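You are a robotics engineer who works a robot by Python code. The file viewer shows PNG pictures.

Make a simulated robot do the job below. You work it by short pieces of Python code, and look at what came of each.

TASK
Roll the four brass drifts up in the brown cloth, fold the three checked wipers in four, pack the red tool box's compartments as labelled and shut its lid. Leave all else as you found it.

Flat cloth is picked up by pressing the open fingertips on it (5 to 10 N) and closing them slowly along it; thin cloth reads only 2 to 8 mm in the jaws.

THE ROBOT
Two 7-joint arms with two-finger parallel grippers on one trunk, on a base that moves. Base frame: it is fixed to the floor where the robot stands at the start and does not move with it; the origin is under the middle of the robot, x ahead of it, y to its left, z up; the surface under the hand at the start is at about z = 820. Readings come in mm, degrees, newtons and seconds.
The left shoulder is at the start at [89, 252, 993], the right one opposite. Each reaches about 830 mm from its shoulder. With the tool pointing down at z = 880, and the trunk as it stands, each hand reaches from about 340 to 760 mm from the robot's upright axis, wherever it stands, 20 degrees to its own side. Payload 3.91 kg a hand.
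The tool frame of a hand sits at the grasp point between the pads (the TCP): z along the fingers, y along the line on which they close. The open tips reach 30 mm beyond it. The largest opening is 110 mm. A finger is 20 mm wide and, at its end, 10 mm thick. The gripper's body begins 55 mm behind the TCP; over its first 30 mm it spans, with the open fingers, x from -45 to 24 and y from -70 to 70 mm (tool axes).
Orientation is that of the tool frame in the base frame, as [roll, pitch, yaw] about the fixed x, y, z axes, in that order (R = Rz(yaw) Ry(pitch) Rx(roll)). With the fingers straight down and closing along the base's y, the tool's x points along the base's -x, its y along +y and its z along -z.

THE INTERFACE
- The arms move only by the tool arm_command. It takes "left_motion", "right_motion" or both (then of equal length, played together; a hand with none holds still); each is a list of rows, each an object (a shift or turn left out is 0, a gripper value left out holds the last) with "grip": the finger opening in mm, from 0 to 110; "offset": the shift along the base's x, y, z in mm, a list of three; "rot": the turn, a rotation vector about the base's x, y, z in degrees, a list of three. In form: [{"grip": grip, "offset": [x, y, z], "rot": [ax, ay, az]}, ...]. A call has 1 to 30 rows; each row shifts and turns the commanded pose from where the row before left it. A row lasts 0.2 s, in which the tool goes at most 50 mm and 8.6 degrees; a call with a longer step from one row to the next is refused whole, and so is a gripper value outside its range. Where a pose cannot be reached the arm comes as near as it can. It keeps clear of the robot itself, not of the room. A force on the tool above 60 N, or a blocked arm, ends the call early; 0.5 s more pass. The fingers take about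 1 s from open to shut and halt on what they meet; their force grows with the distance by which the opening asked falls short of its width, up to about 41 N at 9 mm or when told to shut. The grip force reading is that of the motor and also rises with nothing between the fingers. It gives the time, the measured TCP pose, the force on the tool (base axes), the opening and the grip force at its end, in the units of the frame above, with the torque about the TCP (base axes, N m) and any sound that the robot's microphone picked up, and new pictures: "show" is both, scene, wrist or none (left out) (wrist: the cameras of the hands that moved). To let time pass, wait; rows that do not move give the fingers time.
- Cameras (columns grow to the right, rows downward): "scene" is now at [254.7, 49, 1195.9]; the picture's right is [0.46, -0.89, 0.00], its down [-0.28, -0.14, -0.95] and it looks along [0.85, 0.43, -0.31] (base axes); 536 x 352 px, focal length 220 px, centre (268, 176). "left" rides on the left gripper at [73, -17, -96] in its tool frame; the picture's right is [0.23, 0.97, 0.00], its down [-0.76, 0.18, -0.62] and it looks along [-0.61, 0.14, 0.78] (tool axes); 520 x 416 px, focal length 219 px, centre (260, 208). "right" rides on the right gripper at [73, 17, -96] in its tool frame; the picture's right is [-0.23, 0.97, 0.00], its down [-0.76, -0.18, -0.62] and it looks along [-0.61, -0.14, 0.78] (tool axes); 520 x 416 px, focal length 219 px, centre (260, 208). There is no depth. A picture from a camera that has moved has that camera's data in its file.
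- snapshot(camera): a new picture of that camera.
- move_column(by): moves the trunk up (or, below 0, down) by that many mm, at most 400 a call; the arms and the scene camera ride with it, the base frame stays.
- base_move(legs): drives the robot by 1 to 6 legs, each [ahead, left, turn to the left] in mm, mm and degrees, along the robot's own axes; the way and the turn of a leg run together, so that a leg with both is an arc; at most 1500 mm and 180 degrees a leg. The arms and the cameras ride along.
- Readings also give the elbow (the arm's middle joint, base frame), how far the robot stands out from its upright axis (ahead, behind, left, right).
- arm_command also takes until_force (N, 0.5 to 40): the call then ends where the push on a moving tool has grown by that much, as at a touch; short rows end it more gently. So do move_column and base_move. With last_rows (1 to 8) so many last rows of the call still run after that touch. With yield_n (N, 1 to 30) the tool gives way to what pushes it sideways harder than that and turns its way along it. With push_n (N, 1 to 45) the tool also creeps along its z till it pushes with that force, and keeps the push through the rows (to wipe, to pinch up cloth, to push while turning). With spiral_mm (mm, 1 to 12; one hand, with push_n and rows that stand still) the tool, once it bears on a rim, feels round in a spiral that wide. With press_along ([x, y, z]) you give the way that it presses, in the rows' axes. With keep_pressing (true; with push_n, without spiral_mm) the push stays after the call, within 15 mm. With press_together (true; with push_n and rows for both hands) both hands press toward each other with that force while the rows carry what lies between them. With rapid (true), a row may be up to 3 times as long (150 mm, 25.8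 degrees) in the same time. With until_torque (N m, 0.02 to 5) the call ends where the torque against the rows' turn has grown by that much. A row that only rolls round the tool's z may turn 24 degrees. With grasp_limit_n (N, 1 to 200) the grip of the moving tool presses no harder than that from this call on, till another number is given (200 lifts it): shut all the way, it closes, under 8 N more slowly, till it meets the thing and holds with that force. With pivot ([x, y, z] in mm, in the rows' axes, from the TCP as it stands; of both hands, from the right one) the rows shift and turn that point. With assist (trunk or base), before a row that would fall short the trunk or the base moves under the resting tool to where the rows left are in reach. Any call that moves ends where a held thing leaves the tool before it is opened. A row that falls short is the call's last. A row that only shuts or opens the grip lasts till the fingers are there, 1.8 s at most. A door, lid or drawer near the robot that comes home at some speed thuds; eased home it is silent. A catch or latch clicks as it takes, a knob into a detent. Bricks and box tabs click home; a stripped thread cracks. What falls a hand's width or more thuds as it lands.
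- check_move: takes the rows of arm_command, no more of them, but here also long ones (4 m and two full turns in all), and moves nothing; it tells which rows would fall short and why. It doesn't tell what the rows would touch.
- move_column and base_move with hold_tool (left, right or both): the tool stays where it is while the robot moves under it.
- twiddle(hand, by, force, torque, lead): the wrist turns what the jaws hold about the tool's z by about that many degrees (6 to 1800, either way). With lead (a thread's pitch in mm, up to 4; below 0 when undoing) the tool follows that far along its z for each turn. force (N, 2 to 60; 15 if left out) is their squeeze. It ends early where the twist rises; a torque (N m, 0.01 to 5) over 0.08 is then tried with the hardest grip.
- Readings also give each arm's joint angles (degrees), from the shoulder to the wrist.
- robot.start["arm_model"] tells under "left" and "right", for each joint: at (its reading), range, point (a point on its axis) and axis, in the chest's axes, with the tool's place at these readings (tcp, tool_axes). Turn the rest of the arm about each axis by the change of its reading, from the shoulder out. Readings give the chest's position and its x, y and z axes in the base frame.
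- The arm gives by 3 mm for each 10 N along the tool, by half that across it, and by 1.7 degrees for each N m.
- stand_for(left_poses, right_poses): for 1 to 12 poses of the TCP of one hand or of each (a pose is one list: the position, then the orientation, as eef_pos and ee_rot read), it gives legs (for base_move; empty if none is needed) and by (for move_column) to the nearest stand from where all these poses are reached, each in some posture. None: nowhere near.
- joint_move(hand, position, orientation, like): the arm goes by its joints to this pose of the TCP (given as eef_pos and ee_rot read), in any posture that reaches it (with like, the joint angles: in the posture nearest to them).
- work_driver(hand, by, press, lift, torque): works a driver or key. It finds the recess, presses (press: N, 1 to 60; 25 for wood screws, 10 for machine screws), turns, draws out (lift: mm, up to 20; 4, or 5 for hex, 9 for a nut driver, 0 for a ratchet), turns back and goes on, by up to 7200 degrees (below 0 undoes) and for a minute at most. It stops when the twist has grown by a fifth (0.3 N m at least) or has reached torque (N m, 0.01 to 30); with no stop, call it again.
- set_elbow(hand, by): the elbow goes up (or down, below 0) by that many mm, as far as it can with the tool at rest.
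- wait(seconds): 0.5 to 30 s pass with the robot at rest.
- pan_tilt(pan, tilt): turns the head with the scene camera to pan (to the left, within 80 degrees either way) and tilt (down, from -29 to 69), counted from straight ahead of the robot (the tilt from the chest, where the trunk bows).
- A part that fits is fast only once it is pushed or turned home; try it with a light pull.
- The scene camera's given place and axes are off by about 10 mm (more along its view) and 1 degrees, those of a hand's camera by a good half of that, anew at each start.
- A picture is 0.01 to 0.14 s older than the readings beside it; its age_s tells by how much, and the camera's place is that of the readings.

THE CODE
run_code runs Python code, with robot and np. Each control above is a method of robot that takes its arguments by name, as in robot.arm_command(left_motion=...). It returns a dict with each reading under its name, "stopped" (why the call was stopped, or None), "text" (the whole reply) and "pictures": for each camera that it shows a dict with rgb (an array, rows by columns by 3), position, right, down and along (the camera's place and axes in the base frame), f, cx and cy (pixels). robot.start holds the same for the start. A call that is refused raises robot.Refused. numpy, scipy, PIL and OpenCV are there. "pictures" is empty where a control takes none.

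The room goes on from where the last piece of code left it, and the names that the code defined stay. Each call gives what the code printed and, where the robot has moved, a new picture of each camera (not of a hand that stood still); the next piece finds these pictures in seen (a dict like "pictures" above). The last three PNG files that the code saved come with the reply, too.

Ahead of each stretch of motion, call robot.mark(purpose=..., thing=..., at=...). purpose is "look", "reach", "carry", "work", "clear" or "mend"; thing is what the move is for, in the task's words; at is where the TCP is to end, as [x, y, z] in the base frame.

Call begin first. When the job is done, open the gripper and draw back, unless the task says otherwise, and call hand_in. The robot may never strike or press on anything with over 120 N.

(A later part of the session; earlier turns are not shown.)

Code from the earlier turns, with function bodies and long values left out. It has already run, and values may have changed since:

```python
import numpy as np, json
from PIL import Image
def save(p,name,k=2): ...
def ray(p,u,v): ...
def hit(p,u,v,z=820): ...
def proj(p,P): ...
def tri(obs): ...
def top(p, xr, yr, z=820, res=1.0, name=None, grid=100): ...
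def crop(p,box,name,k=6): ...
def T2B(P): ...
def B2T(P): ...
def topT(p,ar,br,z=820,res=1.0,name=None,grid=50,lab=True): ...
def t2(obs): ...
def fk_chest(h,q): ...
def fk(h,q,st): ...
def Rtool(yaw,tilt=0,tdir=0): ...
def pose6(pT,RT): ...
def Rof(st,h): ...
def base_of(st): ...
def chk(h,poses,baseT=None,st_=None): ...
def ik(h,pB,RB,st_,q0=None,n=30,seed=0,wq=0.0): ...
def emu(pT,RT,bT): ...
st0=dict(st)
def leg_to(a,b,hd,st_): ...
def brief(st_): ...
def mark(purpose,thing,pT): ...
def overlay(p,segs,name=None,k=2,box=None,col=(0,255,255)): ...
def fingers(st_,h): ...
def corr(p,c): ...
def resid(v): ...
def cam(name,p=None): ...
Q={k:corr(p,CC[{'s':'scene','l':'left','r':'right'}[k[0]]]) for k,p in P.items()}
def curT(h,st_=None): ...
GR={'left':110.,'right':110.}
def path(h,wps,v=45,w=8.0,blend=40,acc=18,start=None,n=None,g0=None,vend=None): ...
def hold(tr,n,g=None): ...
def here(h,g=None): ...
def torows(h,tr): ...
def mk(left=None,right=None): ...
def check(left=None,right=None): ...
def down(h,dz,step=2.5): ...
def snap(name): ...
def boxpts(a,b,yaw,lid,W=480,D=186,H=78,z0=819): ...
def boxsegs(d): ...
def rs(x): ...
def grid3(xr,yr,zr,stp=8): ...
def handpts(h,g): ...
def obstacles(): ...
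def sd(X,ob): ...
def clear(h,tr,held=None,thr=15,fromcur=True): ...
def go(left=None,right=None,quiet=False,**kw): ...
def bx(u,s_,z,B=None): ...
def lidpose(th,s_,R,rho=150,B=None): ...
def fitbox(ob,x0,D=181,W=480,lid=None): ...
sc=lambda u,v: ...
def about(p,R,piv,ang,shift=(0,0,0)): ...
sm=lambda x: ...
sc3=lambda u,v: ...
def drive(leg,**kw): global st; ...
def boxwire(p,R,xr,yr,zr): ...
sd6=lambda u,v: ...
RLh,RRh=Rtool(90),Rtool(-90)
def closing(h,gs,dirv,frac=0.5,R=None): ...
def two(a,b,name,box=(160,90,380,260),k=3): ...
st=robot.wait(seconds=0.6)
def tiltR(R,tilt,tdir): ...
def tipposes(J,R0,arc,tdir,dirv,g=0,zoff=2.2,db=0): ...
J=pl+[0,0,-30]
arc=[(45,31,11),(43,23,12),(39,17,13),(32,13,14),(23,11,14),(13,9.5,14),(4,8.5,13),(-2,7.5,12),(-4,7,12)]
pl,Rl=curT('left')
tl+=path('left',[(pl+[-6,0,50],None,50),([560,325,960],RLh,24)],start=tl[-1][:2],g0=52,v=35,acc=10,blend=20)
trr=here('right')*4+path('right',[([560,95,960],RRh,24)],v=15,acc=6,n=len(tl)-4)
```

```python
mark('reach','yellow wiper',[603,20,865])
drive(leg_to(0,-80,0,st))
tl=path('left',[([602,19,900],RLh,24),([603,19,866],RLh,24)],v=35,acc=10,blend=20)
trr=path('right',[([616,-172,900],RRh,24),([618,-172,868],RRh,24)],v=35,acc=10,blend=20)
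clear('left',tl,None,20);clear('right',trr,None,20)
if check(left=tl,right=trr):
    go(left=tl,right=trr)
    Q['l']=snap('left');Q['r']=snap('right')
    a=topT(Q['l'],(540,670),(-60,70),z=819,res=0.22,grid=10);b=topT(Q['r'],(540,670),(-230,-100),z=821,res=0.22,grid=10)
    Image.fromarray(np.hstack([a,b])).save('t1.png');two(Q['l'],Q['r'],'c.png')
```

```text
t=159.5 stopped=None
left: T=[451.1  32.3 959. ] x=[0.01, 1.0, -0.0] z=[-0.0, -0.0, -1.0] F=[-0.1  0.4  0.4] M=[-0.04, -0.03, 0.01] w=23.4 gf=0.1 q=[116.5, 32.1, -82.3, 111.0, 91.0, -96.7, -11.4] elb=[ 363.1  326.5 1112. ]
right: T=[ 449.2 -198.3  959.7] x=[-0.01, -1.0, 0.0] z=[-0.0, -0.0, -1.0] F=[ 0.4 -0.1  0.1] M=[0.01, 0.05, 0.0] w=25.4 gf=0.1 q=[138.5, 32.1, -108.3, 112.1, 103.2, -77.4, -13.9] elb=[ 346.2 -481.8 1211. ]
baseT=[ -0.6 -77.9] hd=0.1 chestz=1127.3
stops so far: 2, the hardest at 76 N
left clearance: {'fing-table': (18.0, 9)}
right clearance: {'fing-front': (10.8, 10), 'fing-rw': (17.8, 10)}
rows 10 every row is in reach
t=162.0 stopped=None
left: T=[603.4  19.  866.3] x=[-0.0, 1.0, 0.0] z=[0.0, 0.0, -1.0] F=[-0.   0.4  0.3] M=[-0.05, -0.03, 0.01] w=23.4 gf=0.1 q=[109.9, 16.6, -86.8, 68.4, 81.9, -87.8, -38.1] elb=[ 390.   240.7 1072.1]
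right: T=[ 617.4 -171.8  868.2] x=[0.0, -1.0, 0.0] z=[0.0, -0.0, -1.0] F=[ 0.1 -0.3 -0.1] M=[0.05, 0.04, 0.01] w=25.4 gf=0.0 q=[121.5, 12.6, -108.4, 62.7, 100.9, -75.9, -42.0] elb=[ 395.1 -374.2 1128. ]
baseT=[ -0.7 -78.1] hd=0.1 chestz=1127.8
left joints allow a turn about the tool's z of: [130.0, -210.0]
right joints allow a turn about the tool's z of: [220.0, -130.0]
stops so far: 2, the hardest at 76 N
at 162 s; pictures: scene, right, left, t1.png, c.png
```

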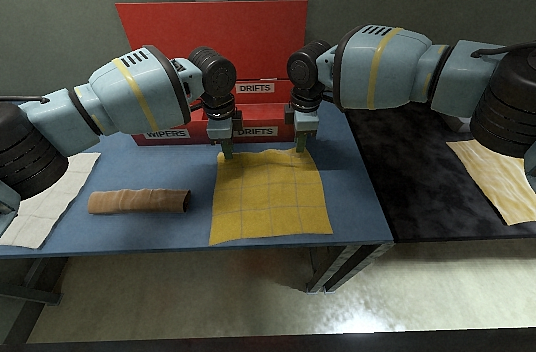

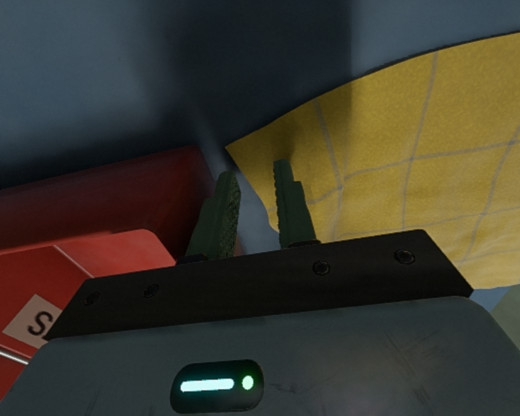

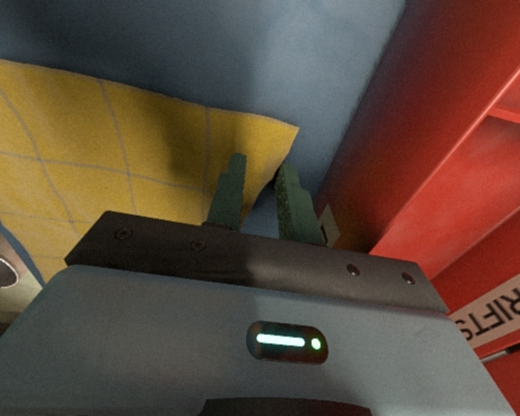

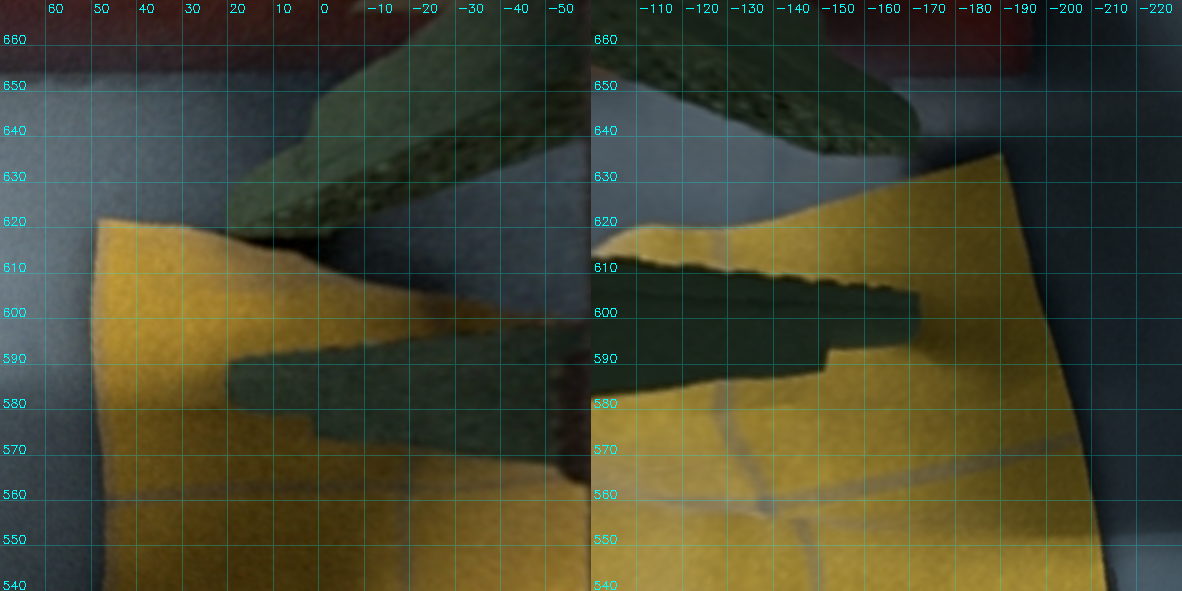

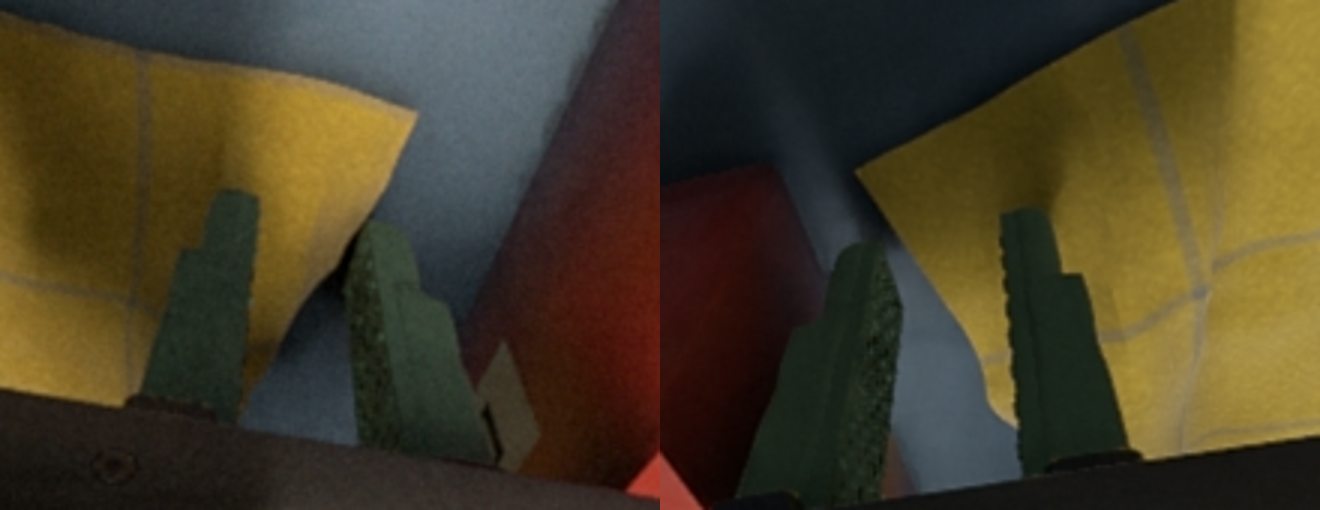

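```python
ZT={'left':848.5,'right':850.3}
def pinch(spec,force=7,wait=5,zabove=8):
    """spec: hand -> (xy, R, direction in which the hand drifts while it shuts)"""
    trs={}
    for h,(xy,R,dv) in spec.items():
        p,_=curT(h);g0=GR[h];q=np.array([xy[0],xy[1],ZT[h]+zabove])
        tr=[(p+(q-p)*[0.6,0.6,0.4],R,g0),(p+(q-p)*[1,1,0.8],R,g0),(q,R,g0)];tr+=hold(tr,wait)
        gs=list(np.arange(g0-4,11,-4))
        for g in gs: tr.append((q+np.array(dv,float)*(g0-g)/2,R,float(g)))
        e=(g0-gs[-1])/2;f=(g0-4)/2
        for x in (e+(f-e)*.45,e+(f-e)*.8,f,f): tr.append((q+np.array(dv,float)*x,R,0))
        trs[h]=tr
    return go(**trs,push_n=force)
mark('work','yellow wiper',[596,27,848.5])
pinch({'left':([606,27],RLh,[-1,0,0]),'right':([615.5,-170],RRh,[-1,0,0])})
Q['l']=snap('left');Q['r']=snap('right');two(Q['l'],Q['r'],'c.png')
```

```text
t=165.2 stopped=None
left: T=[596.8  27.  849. ] x=[0.0, 1.0, -0.0] z=[-0.0, -0.0, -1.0] F=[1.6 0.4 5.7] M=[-0.01, -0.05, -0.01] w=5.9 gf=14.3 q=[107.9, 18.3, -86.7, 70.3, 80.8, -86.7, -37.9] elb=[ 386.1  250.6 1061. ]
right: T=[ 606.3 -169.3  850.6] x=[-0.0, -1.0, -0.0] z=[0.0, 0.0, -1.0] F=[ 2.  -0.1  7.6] M=[0.04, -0.04, 0.01] w=0.0 gf=20.2 q=[119.9, 13.6, -108.3, 65.7, 99.0, -74.3, -39.4] elb=[ 394.7 -380.2 1118. ]
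baseT=[ -0.7 -78.1] hd=0.1 chestz=1128.0
left joints allow a turn about the tool's z of: [130.0, -210.0]
right joints allow a turn about the tool's z of: [210.0, -130.0]
stops so far: 2, the hardest at 76 N
at 165 s; pictures: scene, right, left, c.png
```

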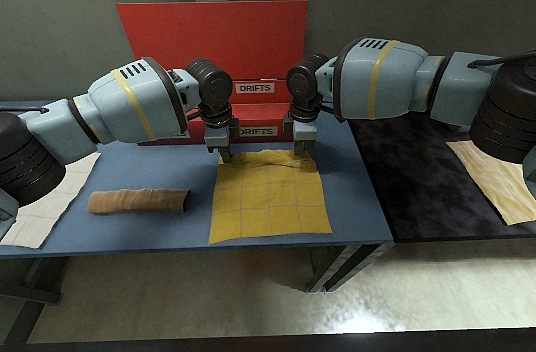

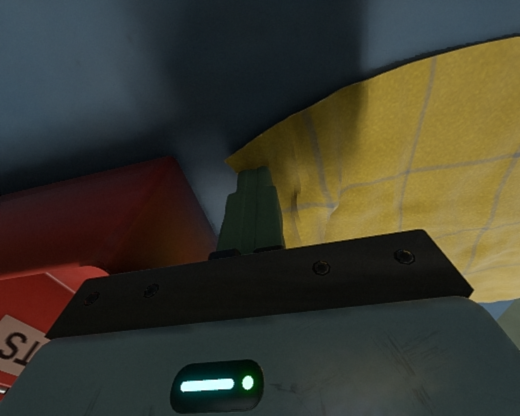

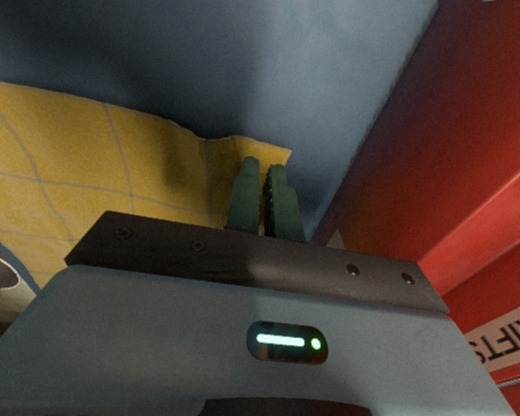

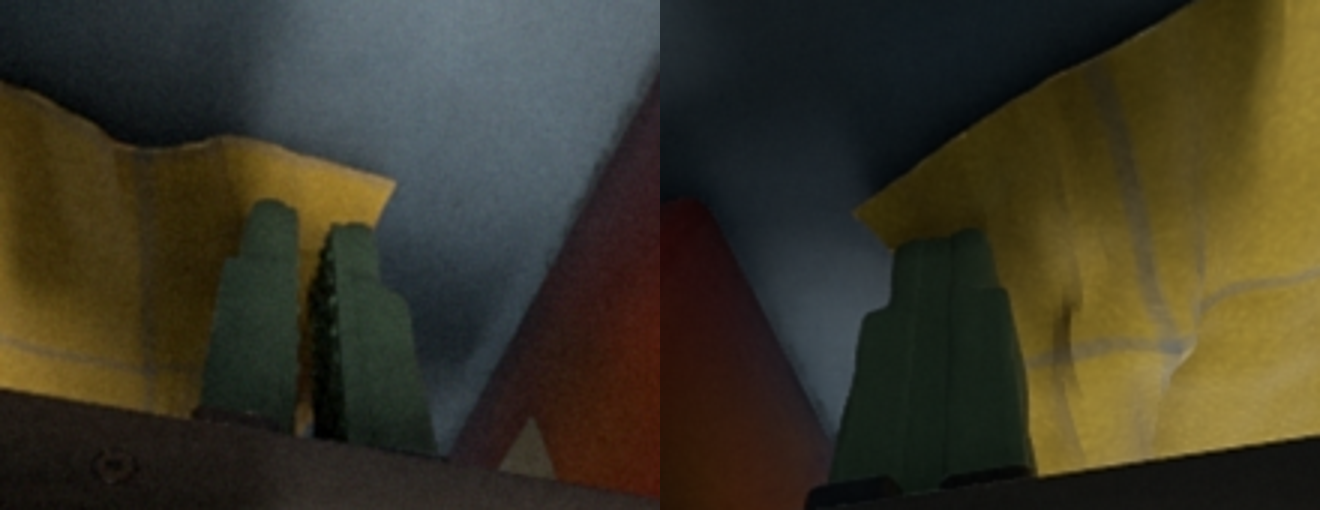

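```python
pl,_=curT('left');pr,_=curT('right')
mark('mend','yellow wiper',[592,27,862])
tl=[(pl+[0,0,6],RLh,0),(pl+[-1,0,12],RLh,14),(pl+[-3,0,15],RLh,26),(pl+[-4,0,16],RLh,35),(pl+[-4,0,16],RLh,35)]
trr=[(pr+[0,0,6],RRh,0),(pr+[-1,0,12],RRh,14),(pr+[-3,0,15],RRh,26),(pr+[-4,0,16],RRh,35),(pr+[-4,0,16],RRh,35)]
go(left=tl,right=trr)
Q['l']=snap('left');Q['r']=snap('right')
a=topT(Q['l'],(520,660),(-60,70),z=819,res=0.22,grid=10);b=topT(Q['r'],(520,660),(-230,-100),z=821,res=0.22,grid=10)
Image.fromarray(np.hstack([a,b])).save('t1.png');two(Q['l'],Q['r'],'c.png')
```

```text
t=166.9 stopped=None
left: T=[591.6  27.  861.4] x=[0.0, 1.0, -0.0] z=[0.0, -0.0, -1.0] F=[0.  0.4 0.3] M=[-0.05, -0.01, 0.0] w=34.6 gf=0.1 q=[108.8, 19.3, -86.1, 72.9, 81.1, -87.9, -36.5] elb=[ 385.1  256.5 1067.1]
right: T=[ 602.3 -169.9  861.9] x=[-0.0, -1.0, -0.0] z=[-0.0, 0.0, -1.0] F=[ 0.  -0.2 -0.3] M=[0.04, 0.01, 0.0] w=35.0 gf=0.1 q=[121.0, 14.5, -107.6, 67.6, 99.3, -75.5, -38.5] elb=[ 394.  -385.3 1125. ]
baseT=[ -0.7 -78.1] hd=0.1 chestz=1128.1
left joints allow a turn about the tool's z of: [130.0, -210.0]
right joints allow a turn about the tool's z of: [210.0, -130.0]
stops so far: 2, the hardest at 76 N
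at 167 s; pictures: scene, right, left, t1.png, c.png
```

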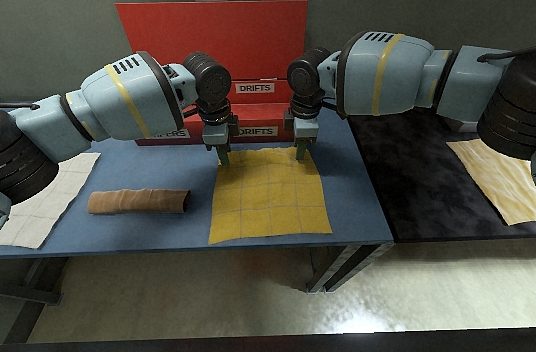

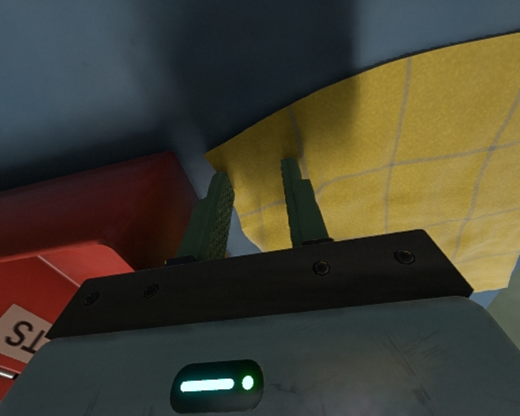

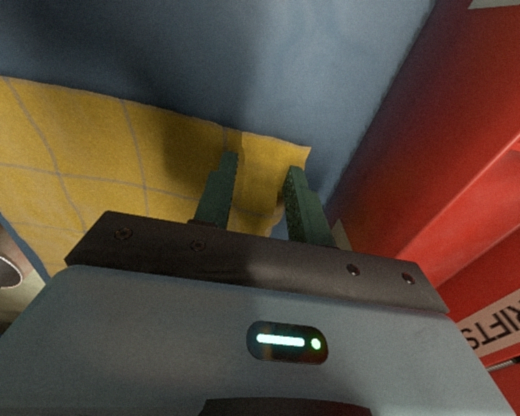

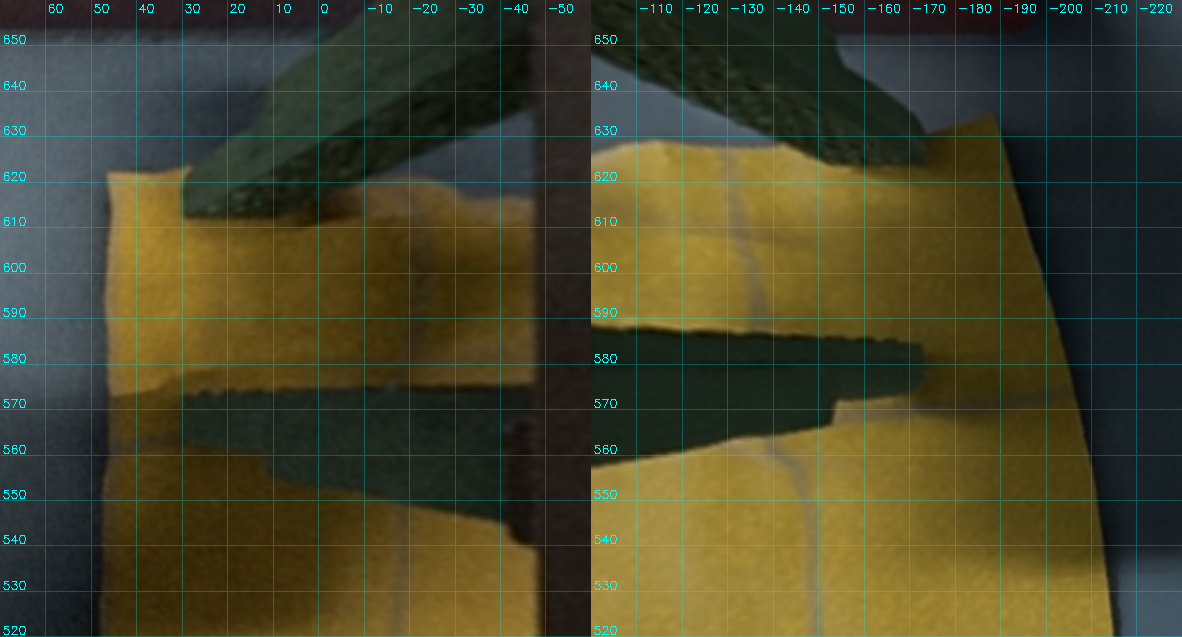

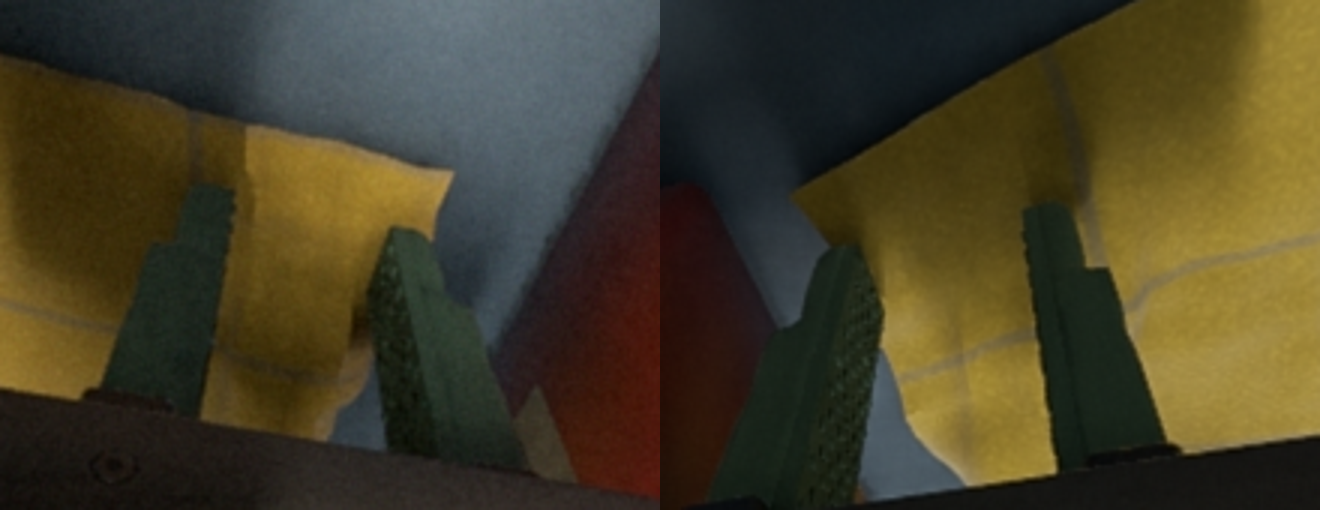

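```python
def pinch(spec,g0,force=8,wait=5,zabove=8,stepg=4):
    """spec: hand -> (xy, R, direction in which the hand drifts while it shuts)"""
    trs={}
    for h,(xy,R,dv) in spec.items():
        p,_=curT(h);q=np.array([xy[0],xy[1],ZT[h]+zabove])
        tr=[(p+(q-p)*[0.6,0.6,0.3],R,g0),(p+(q-p)*[1,1,0.7],R,g0),(q,R,g0)];tr+=hold(tr,wait)
        gs=list(np.arange(g0-stepg,11,-stepg))
        for g in gs: tr.append((q+np.array(dv,float)*(g0-g)/2,R,float(g)))
        e=(g0-gs[-1])/2;f=(g0-4)/2
        for x in (e+(f-e)*.45,e+(f-e)*.8,f,f): tr.append((q+np.array(dv,float)*x,R,0))
        trs[h]=tr
    return go(**trs,push_n=force)
mark('work','yellow wiper',[575,27,848.5])
pinch({'left':([595,27],RLh,[-1,0,0]),'right':([604,-170],RRh,[-1,0,0])},44)
Q['l']=snap('left');Q['r']=snap('right');two(Q['l'],Q['r'],'c.png')
```

```text
t=171.5 stopped=None
left: T=[575.8  26.5 848.9] x=[0.0, 1.0, -0.0] z=[0.0, -0.0, -1.0] F=[ 1.9 -0.3  9.1] M=[-0.01, -0.01, 0.0] w=2.6 gf=5.4 q=[107.0, 21.0, -86.1, 77.2, 79.8, -87.2, -33.9] elb=[ 380.9  265.5 1057.1]
right: T=[ 584.5 -169.2  850.6] x=[0.0, -1.0, -0.01] z=[0.01, 0.01, -1.0] F=[1.7 0.2 8.7] M=[0.08, -0.02, 0.0] w=2.0 gf=41.1 q=[120.2, 16.6, -107.7, 73.4, 96.8, -73.8, -34.7] elb=[ 391.8 -397.5 1119.9]
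baseT=[ -0.7 -78.1] hd=0.1 chestz=1128.3
left joints allow a turn about the tool's z of: [130.0, -210.0]
right joints allow a turn about the tool's z of: [210.0, -130.0]
stops so far: 2, the hardest at 76 N
at 172 s; pictures: scene, right, left, c.png
```

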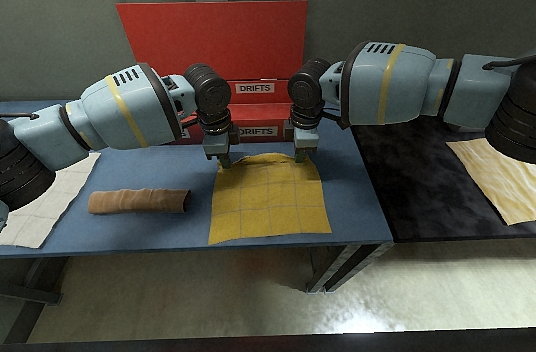

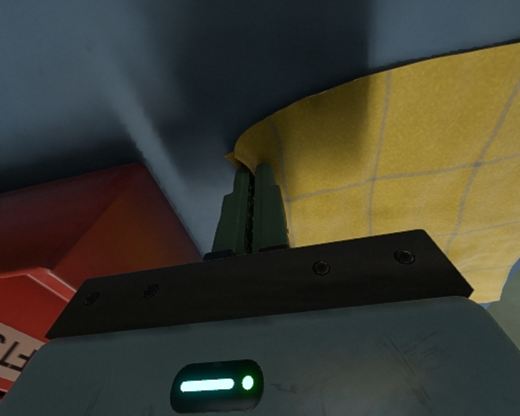

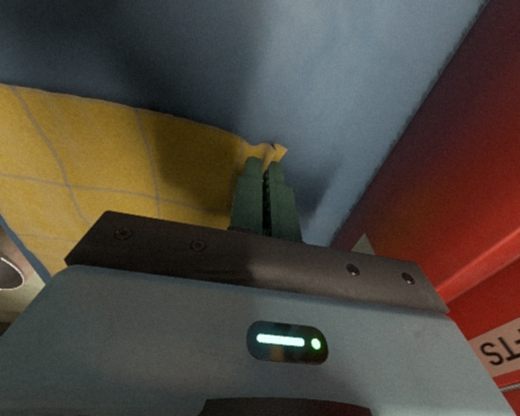

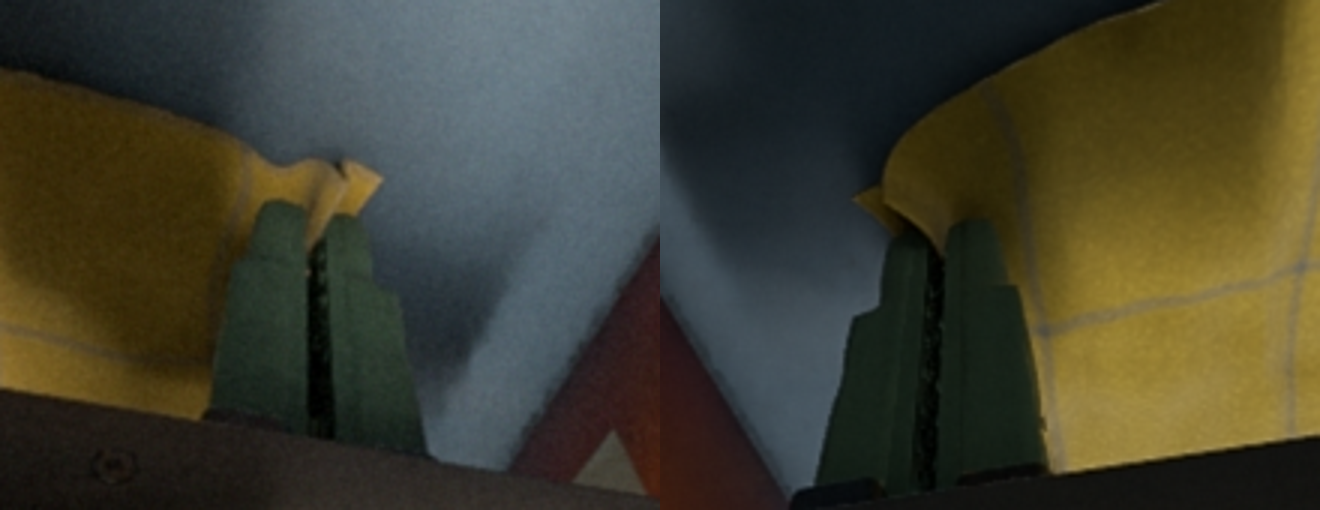

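```python
def foldpath(h,R0,Jend,H,tilt,tdir,n=16,zoff=2.5,tilt0=0.25,lat=0.45):
    p,R=curT(h);J0=p+30*R[:,2];Jend=np.array(Jend,float);d=np.array([np.cos(np.radians(tdir+180)),np.sin(np.radians(tdir+180)),0])
    D=Jend-J0;L=D@d;side=D-L*d;side[2]=0;out=[]
    sm=lambda x:(lambda y:y*y*(3-2*y))(np.clip(x,0,1))
    for i in range(1,n+1):
        t=i/n;u=0.5*t+0.5*sm(t);th=np.pi*u
        x=L*(0.62*(1-np.cos(th))/2+0.38*u);z=H*np.sin(th)**0.9*(1 if i<n else 0)+D[2]*u
        Rk=tiltR(R0,tilt*sm((t-tilt0)/(0.9-tilt0)),tdir)
        out.append((J0+x*d+side*sm(t/lat)+[0,0,z+zoff]-30*Rk[:,2],Rk,0))
    return out
tl=foldpath('left',RLh,[409,20,829.5],62,35,0);trr=foldpath('right',RRh,[424,-187,831],62,35,0)
print([np.round(x[0]+30*x[1][:,2]) for x in tl[::2]])
if check(left=tl,right=trr):
    mark('work','yellow wiper',tl[-1][0])
    go(left=tl,right=trr)
    Q['l']=snap('left');Q['r']=snap('right');two(Q['l'],Q['r'],'c.png',box=(130,60,400,260),k=2)
```

```text
[array([573.,  26., 831.]), array([562.,  24., 852.]), array([541.,  21., 872.]), array([510.,  20., 886.]), array([475.,  20., 888.]), array([444.,  20., 877.]), array([423.,  20., 859.]), array([412.,  20., 840.])]
rows 16 every row is in reach
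t=175.1 stopped=None
left: T=[390.9  19.2 853.6] x=[0.0, 1.0, -0.0] z=[0.57, -0.0, -0.82] F=[ 0.1 -5.3  1.5] M=[-0.15, -0.01, -0.08] w=2.6 gf=5.5 q=[103.4, 30.6, -101.0, 137.6, 34.6, -98.0, 17.1] elb=[ 355.2  318.9 1036. ]
right: T=[ 405.7 -186.2  853.9] x=[0.0, -1.0, -0.0] z=[0.56, 0.0, -0.83] F=[-1.1  5.4 -0.9] M=[0.14, 0.01, 0.11] w=2.0 gf=40.9 q=[125.2, 26.8, -120.9, 136.4, 41.3, -81.9, 30.4] elb=[ 372.6 -456.6 1140.9]
baseT=[ -0.7 -78.1] hd=0.1 chestz=1128.3
left joints allow a turn about the tool's z of: [240.0, -240.0]
right joints allow a turn about the tool's z of: [250.0, -230.0]
stops so far: 2, the hardest at 76 N
at 175 s; pictures: scene, right, left, c.png
```

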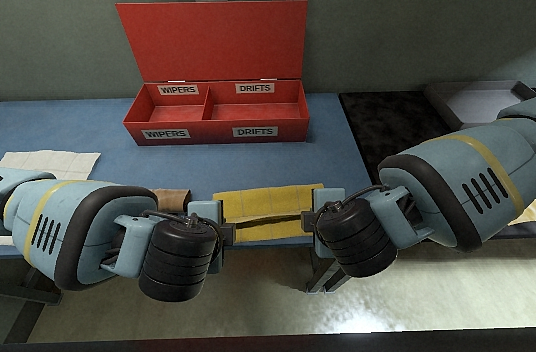

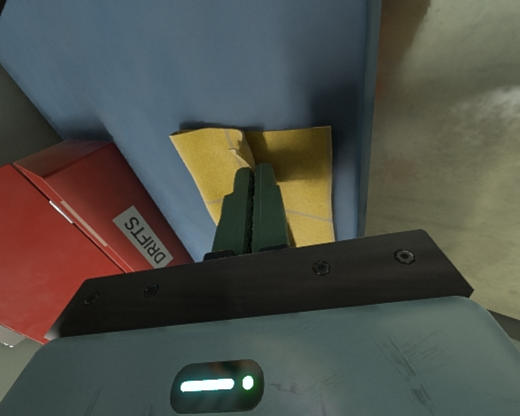

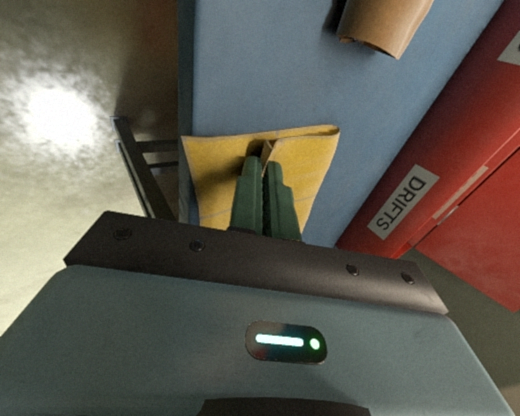

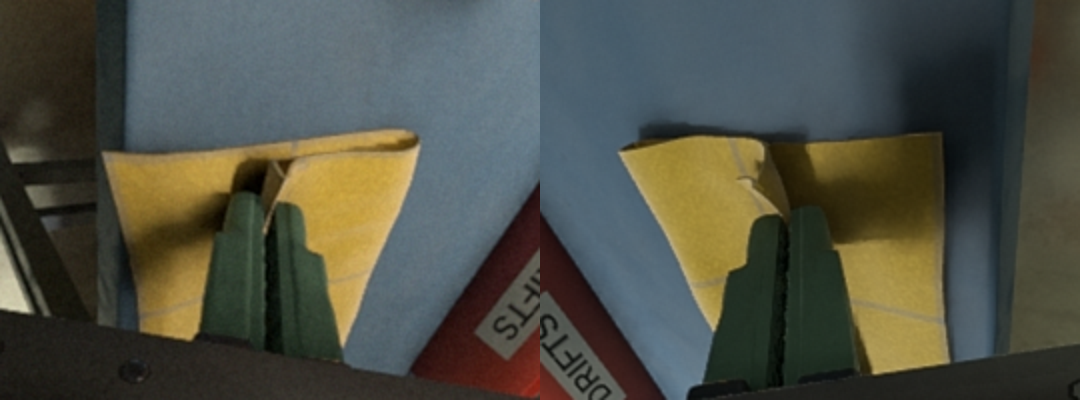

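```python
a=topT(Q['l'],(330,520),(-50,70),z=819,res=0.25,grid=10);b=topT(Q['r'],(330,520),(-240,-120),z=821,res=0.25,grid=10)
Image.fromarray(np.hstack([a,b])).save('t1.png')
Q['s']=snap('scene');crop(Q['s'],(190,165,350,260),'d.png',6)
```

```text
at 175 s; pictures: t1.png, d.png
```

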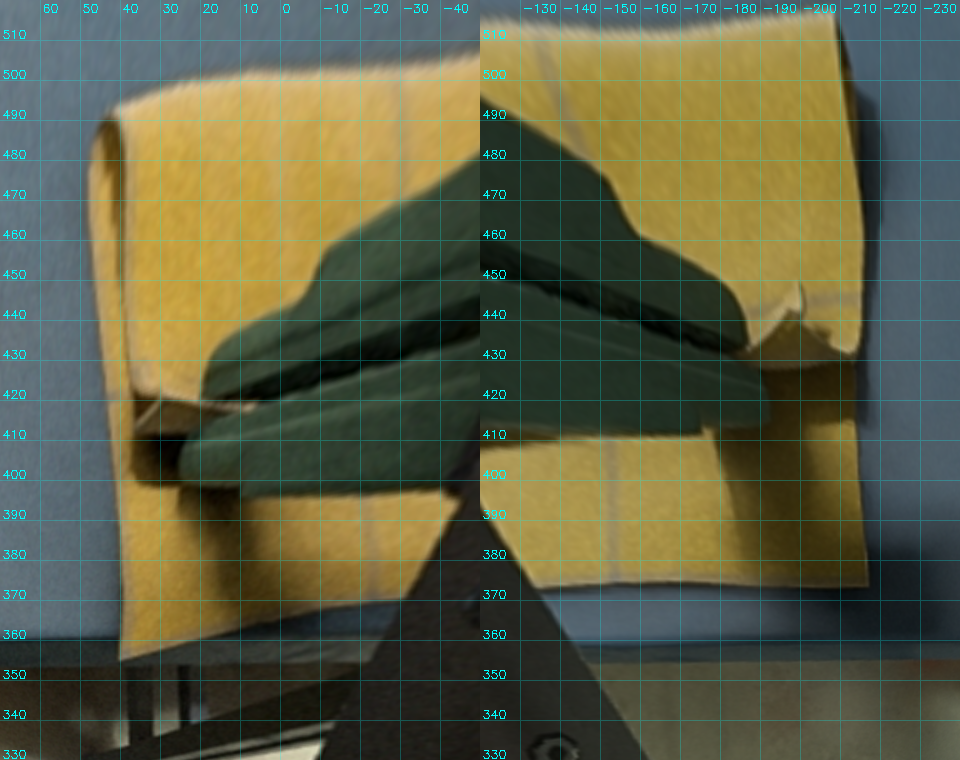

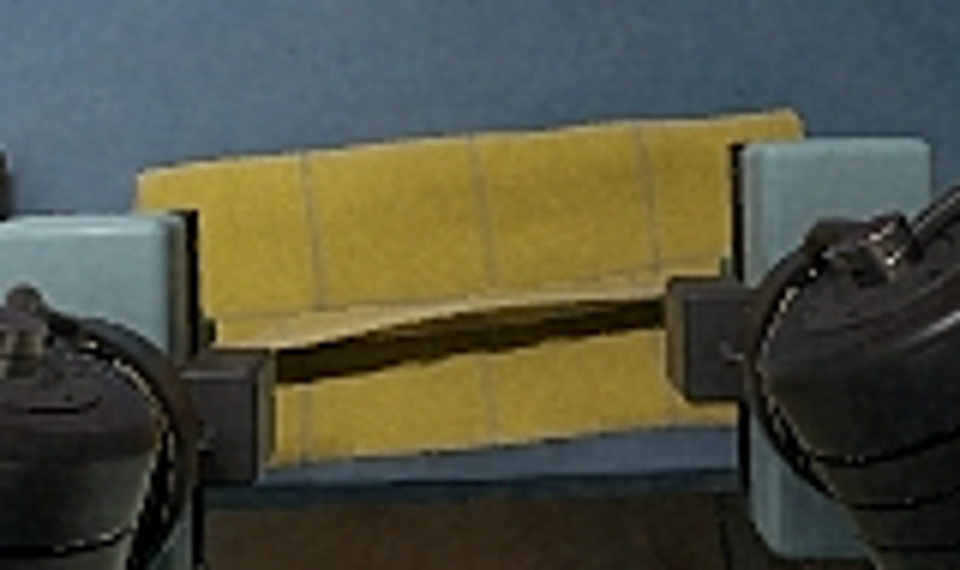

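```python
def release(h,R0,tdir,seq,db=0):
    """seq: (travel, tip height over the bench, tilt, grip)"""
    p,R=curT(h);J0=p+30*R[:,2];d=np.array([np.cos(np.radians(tdir+180)),np.sin(np.radians(tdir+180)),0]);out=[]
    for x,z,t,g in seq:
        Rk=tiltR(R0,t,tdir);J=J0+x*d+[0,db,0];J[2]=ZT[h]-31+z;out.append((J-30*Rk[:,2],Rk,g))
    return out
SEQ=[(0,12,35,0),(1,15,34,14),(4,17,32,24),(12,16,27,24),(23,13,20,24),(35,10,13,24),(47,8.5,8,24),(58,8.5,5,24),(66,14,3,24),(68,30,0,24),(60,55,0,24)]
tl=release('left',RLh,0,SEQ,-1);trr=release('right',RRh,0,SEQ,1)
if check(left=tl,right=trr):
    mark('work','yellow wiper',tl[-1][0])
    go(left=tl,right=trr)
    Q['l']=snap('left');Q['r']=snap('right');Q['s']=snap('scene')
    topT(Q['s'],(330,540),(-250,80),z=822,res=0.33,grid=20,name='t1.png');two(Q['l'],Q['r'],'c.png',box=(100,60,420,260),k=2)
```

```text
rows 11 every row is in reach
t=177.8 stopped=None
left: T=[347.4  19.6 900.9] x=[-0.0, 1.0, 0.01] z=[0.01, 0.01, -1.0] F=[0.  0.1 0.4] M=[-0.02, 0.0, 0.0] w=24.1 gf=0.1 q=[106.9, 31.9, -84.1, 130.6, 82.2, -96.5, 8.0] elb=[ 358.6  324.9 1062.1]
right: T=[ 362.8 -186.1  904.2] x=[-0.0, -1.0, 0.0] z=[0.01, -0.0, -1.0] F=[ 0.  -0.4 -0.2] M=[0.05, 0.03, 0.0] w=24.1 gf=0.1 q=[131.1, 32.4, -108.1, 129.1, 90.9, -74.8, 4.9] elb=[ 355.  -484.1 1174.9]
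baseT=[ -0.7 -78.1] hd=0.1 chestz=1127.9
left joints allow a turn about the tool's z of: [180.0, -160.0]
right joints allow a turn about the tool's z of: [180.0, -170.0]
stops so far: 2, the hardest at 76 N
at 178 s; pictures: scene, right, left, t1.png, c.png
```

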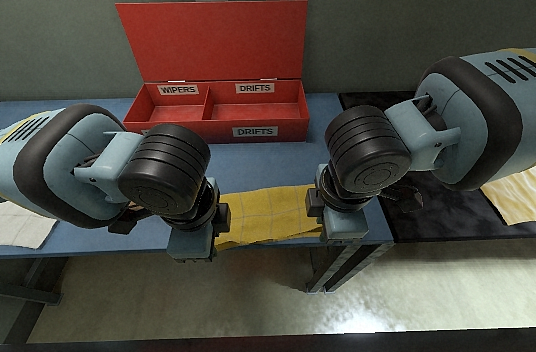

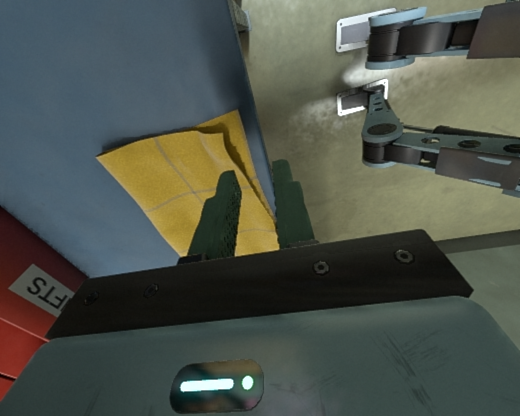

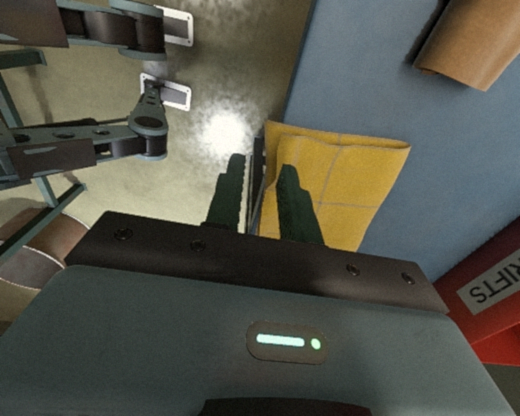

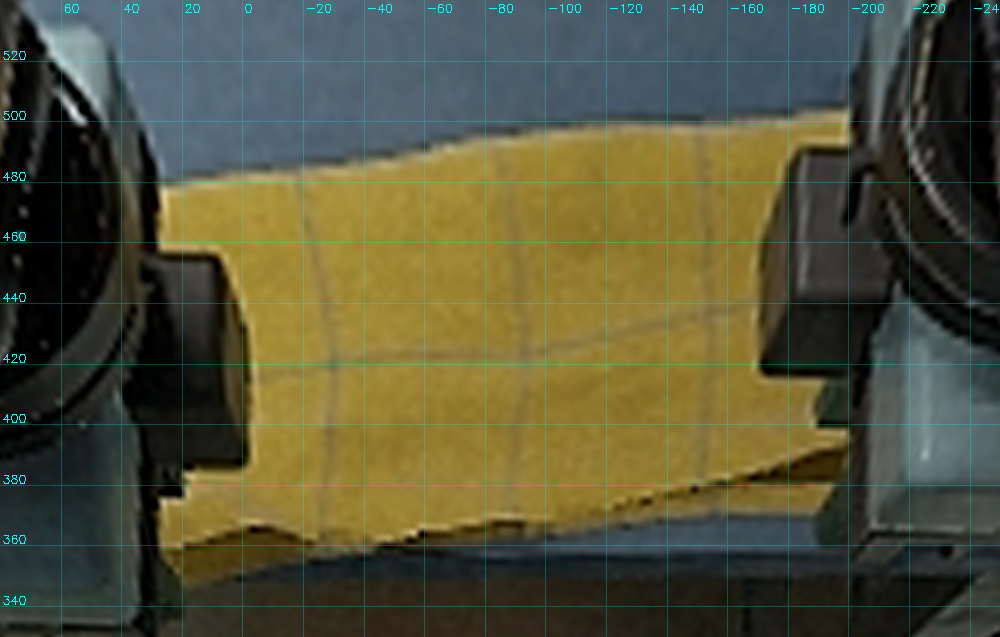

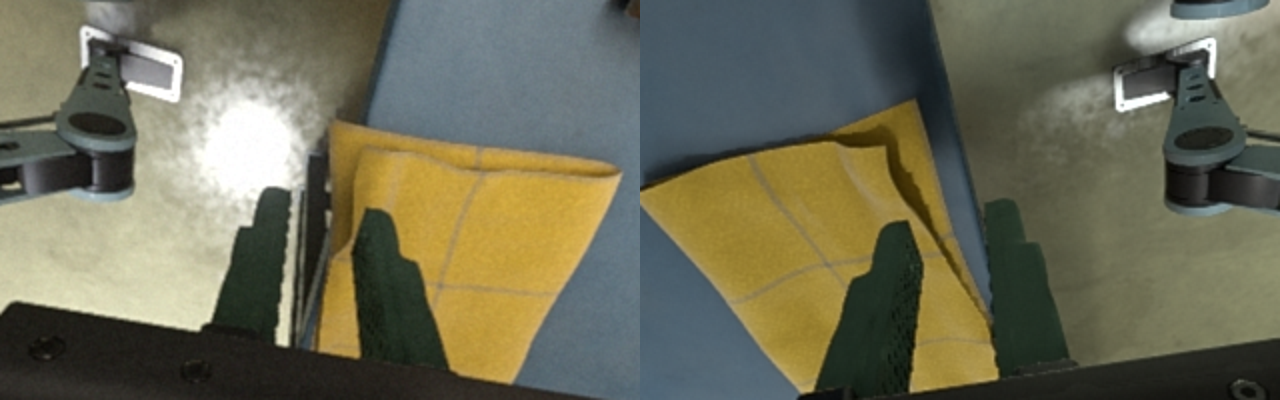

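```python
a=topT(Q['l'],(320,520),(-50,70),z=820,res=0.25,grid=10);b=topT(Q['r'],(320,520),(-240,-120),z=823,res=0.25,grid=10)
Image.fromarray(np.hstack([a,b])).save('t1.png')
```

```text
at 178 s; pictures: t1.png
```

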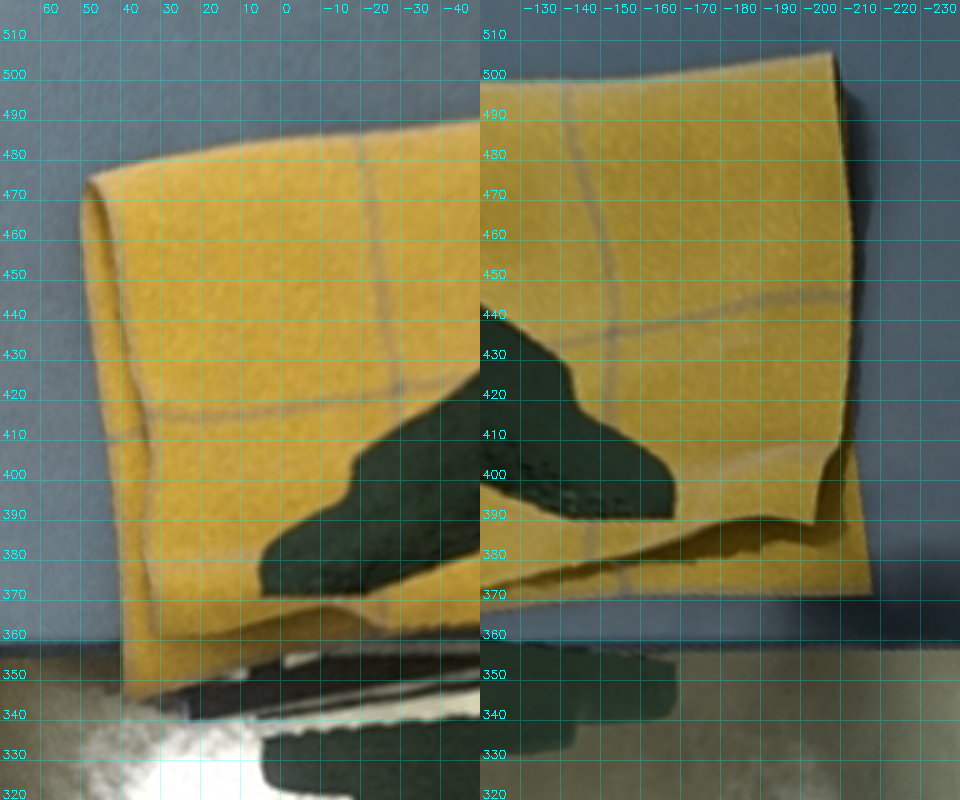

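```python
RY=Rtool(186.5)
tl=path('left',[([400,260,950],RLh,44)],v=40,acc=12)
trr=path('right',[([400,-40,905],Rtool(200),48),([411,7,885],RY,50),([411,7,868],RY,50)],v=35,acc=10,blend=20)
if check(left=tl,right=trr):
    mark('reach','yellow wiper',trr[-1][0])
    go(left=tl,right=trr)
    Q['r']=snap('right');Q['s']=snap('scene')
    topT(Q['r'],(330,520),(-70,80),z=821,res=0.25,grid=10,name='t1.png')
```

```text
rows 15 every row is in reach
t=181.2 stopped=None
left: T=[400.2 260.  950. ] x=[0.0, 1.0, 0.0] z=[-0.0, 0.0, -1.0] F=[-0.2  0.2  0.4] M=[-0.02, -0.03, 0.0] w=43.2 gf=0.1 q=[110.4, 72.8, -76.1, 125.6, 91.6, -96.5, -37.5] elb=[ 192.9  484.1 1105.1]
right: T=[411.1   6.3 867.4] x=[-0.99, -0.11, 0.01] z=[-0.01, 0.0, -1.0] F=[ 0.1 -0.3  0.1] M=[0.02, 0.03, 0.0] w=51.2 gf=0.2 q=[125.4, -2.0, -107.2, 92.6, 96.6, -72.3, 85.9] elb=[ 395.  -288.5 1147. ]
baseT=[ -0.7 -78.1] hd=0.1 chestz=1125.7
left joints allow a turn about the tool's z of: [130.0, -210.0]
right joints allow a turn about the tool's z of: [90.0, -250.0]
stops so far: 2, the hardest at 76 N
at 181 s; pictures: scene, right, left, t1.png
```

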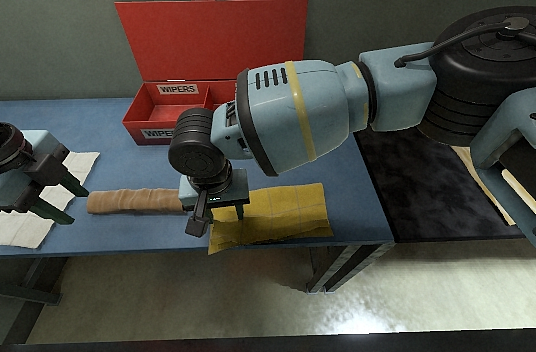

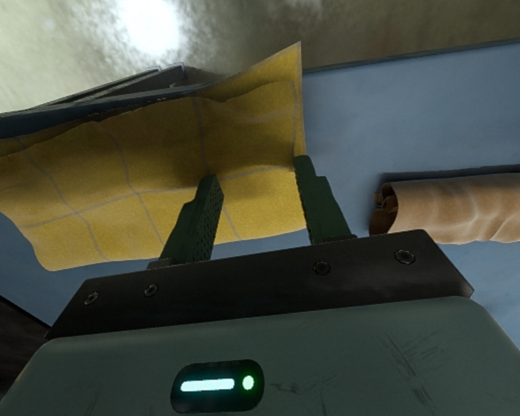

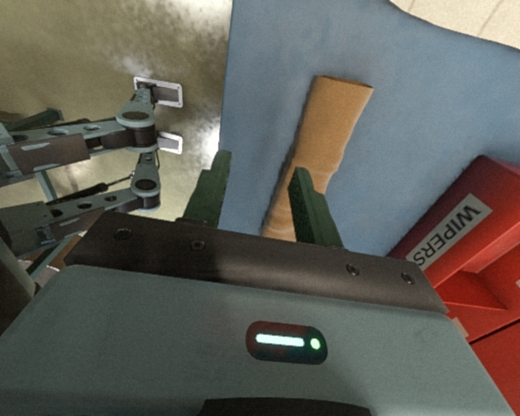

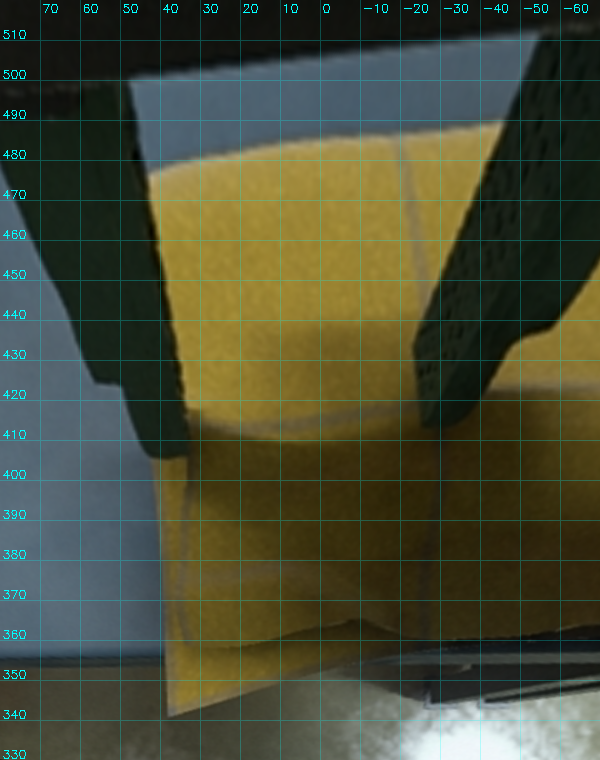

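```python
dY=np.array([0.113,-0.994,0])
mark('work','yellow wiper',[413,-16,851])
pinch({'right':([411,7.5],RY,dY)},50,force=9,zabove=9,stepg=5)
Q['r']=snap('right');crop(Q['r'],(120,20,380,260),'c.png',4)
```

```text
t=185.3 stopped=None
left: T=[399.9 260.  950.1] x=[0.0, 1.0, 0.0] z=[-0.0, 0.0, -1.0] F=[-0.1  0.   0.3] M=[0.0, -0.01, 0.0] w=43.2 gf=0.1 q=[110.4, 72.8, -76.1, 125.6, 91.6, -96.5, -37.5] elb=[ 192.9  484.1 1105.1]
right: T=[413.5 -13.8 851.7] x=[-0.99, -0.11, -0.01] z=[0.01, 0.01, -1.0] F=[0.1 2.  8.5] M=[0.16, 0.06, 0.02] w=3.3 gf=41.1 q=[124.1, 1.4, -108.5, 96.0, 93.3, -70.5, 86.6] elb=[ 397.9 -308.8 1139. ]
baseT=[ -0.7 -78.1] hd=0.1 chestz=1125.7
right joints allow a turn about the tool's z of: [90.0, -250.0]
stops so far: 2, the hardest at 76 N
at 185 s; pictures: scene, right, c.png
```

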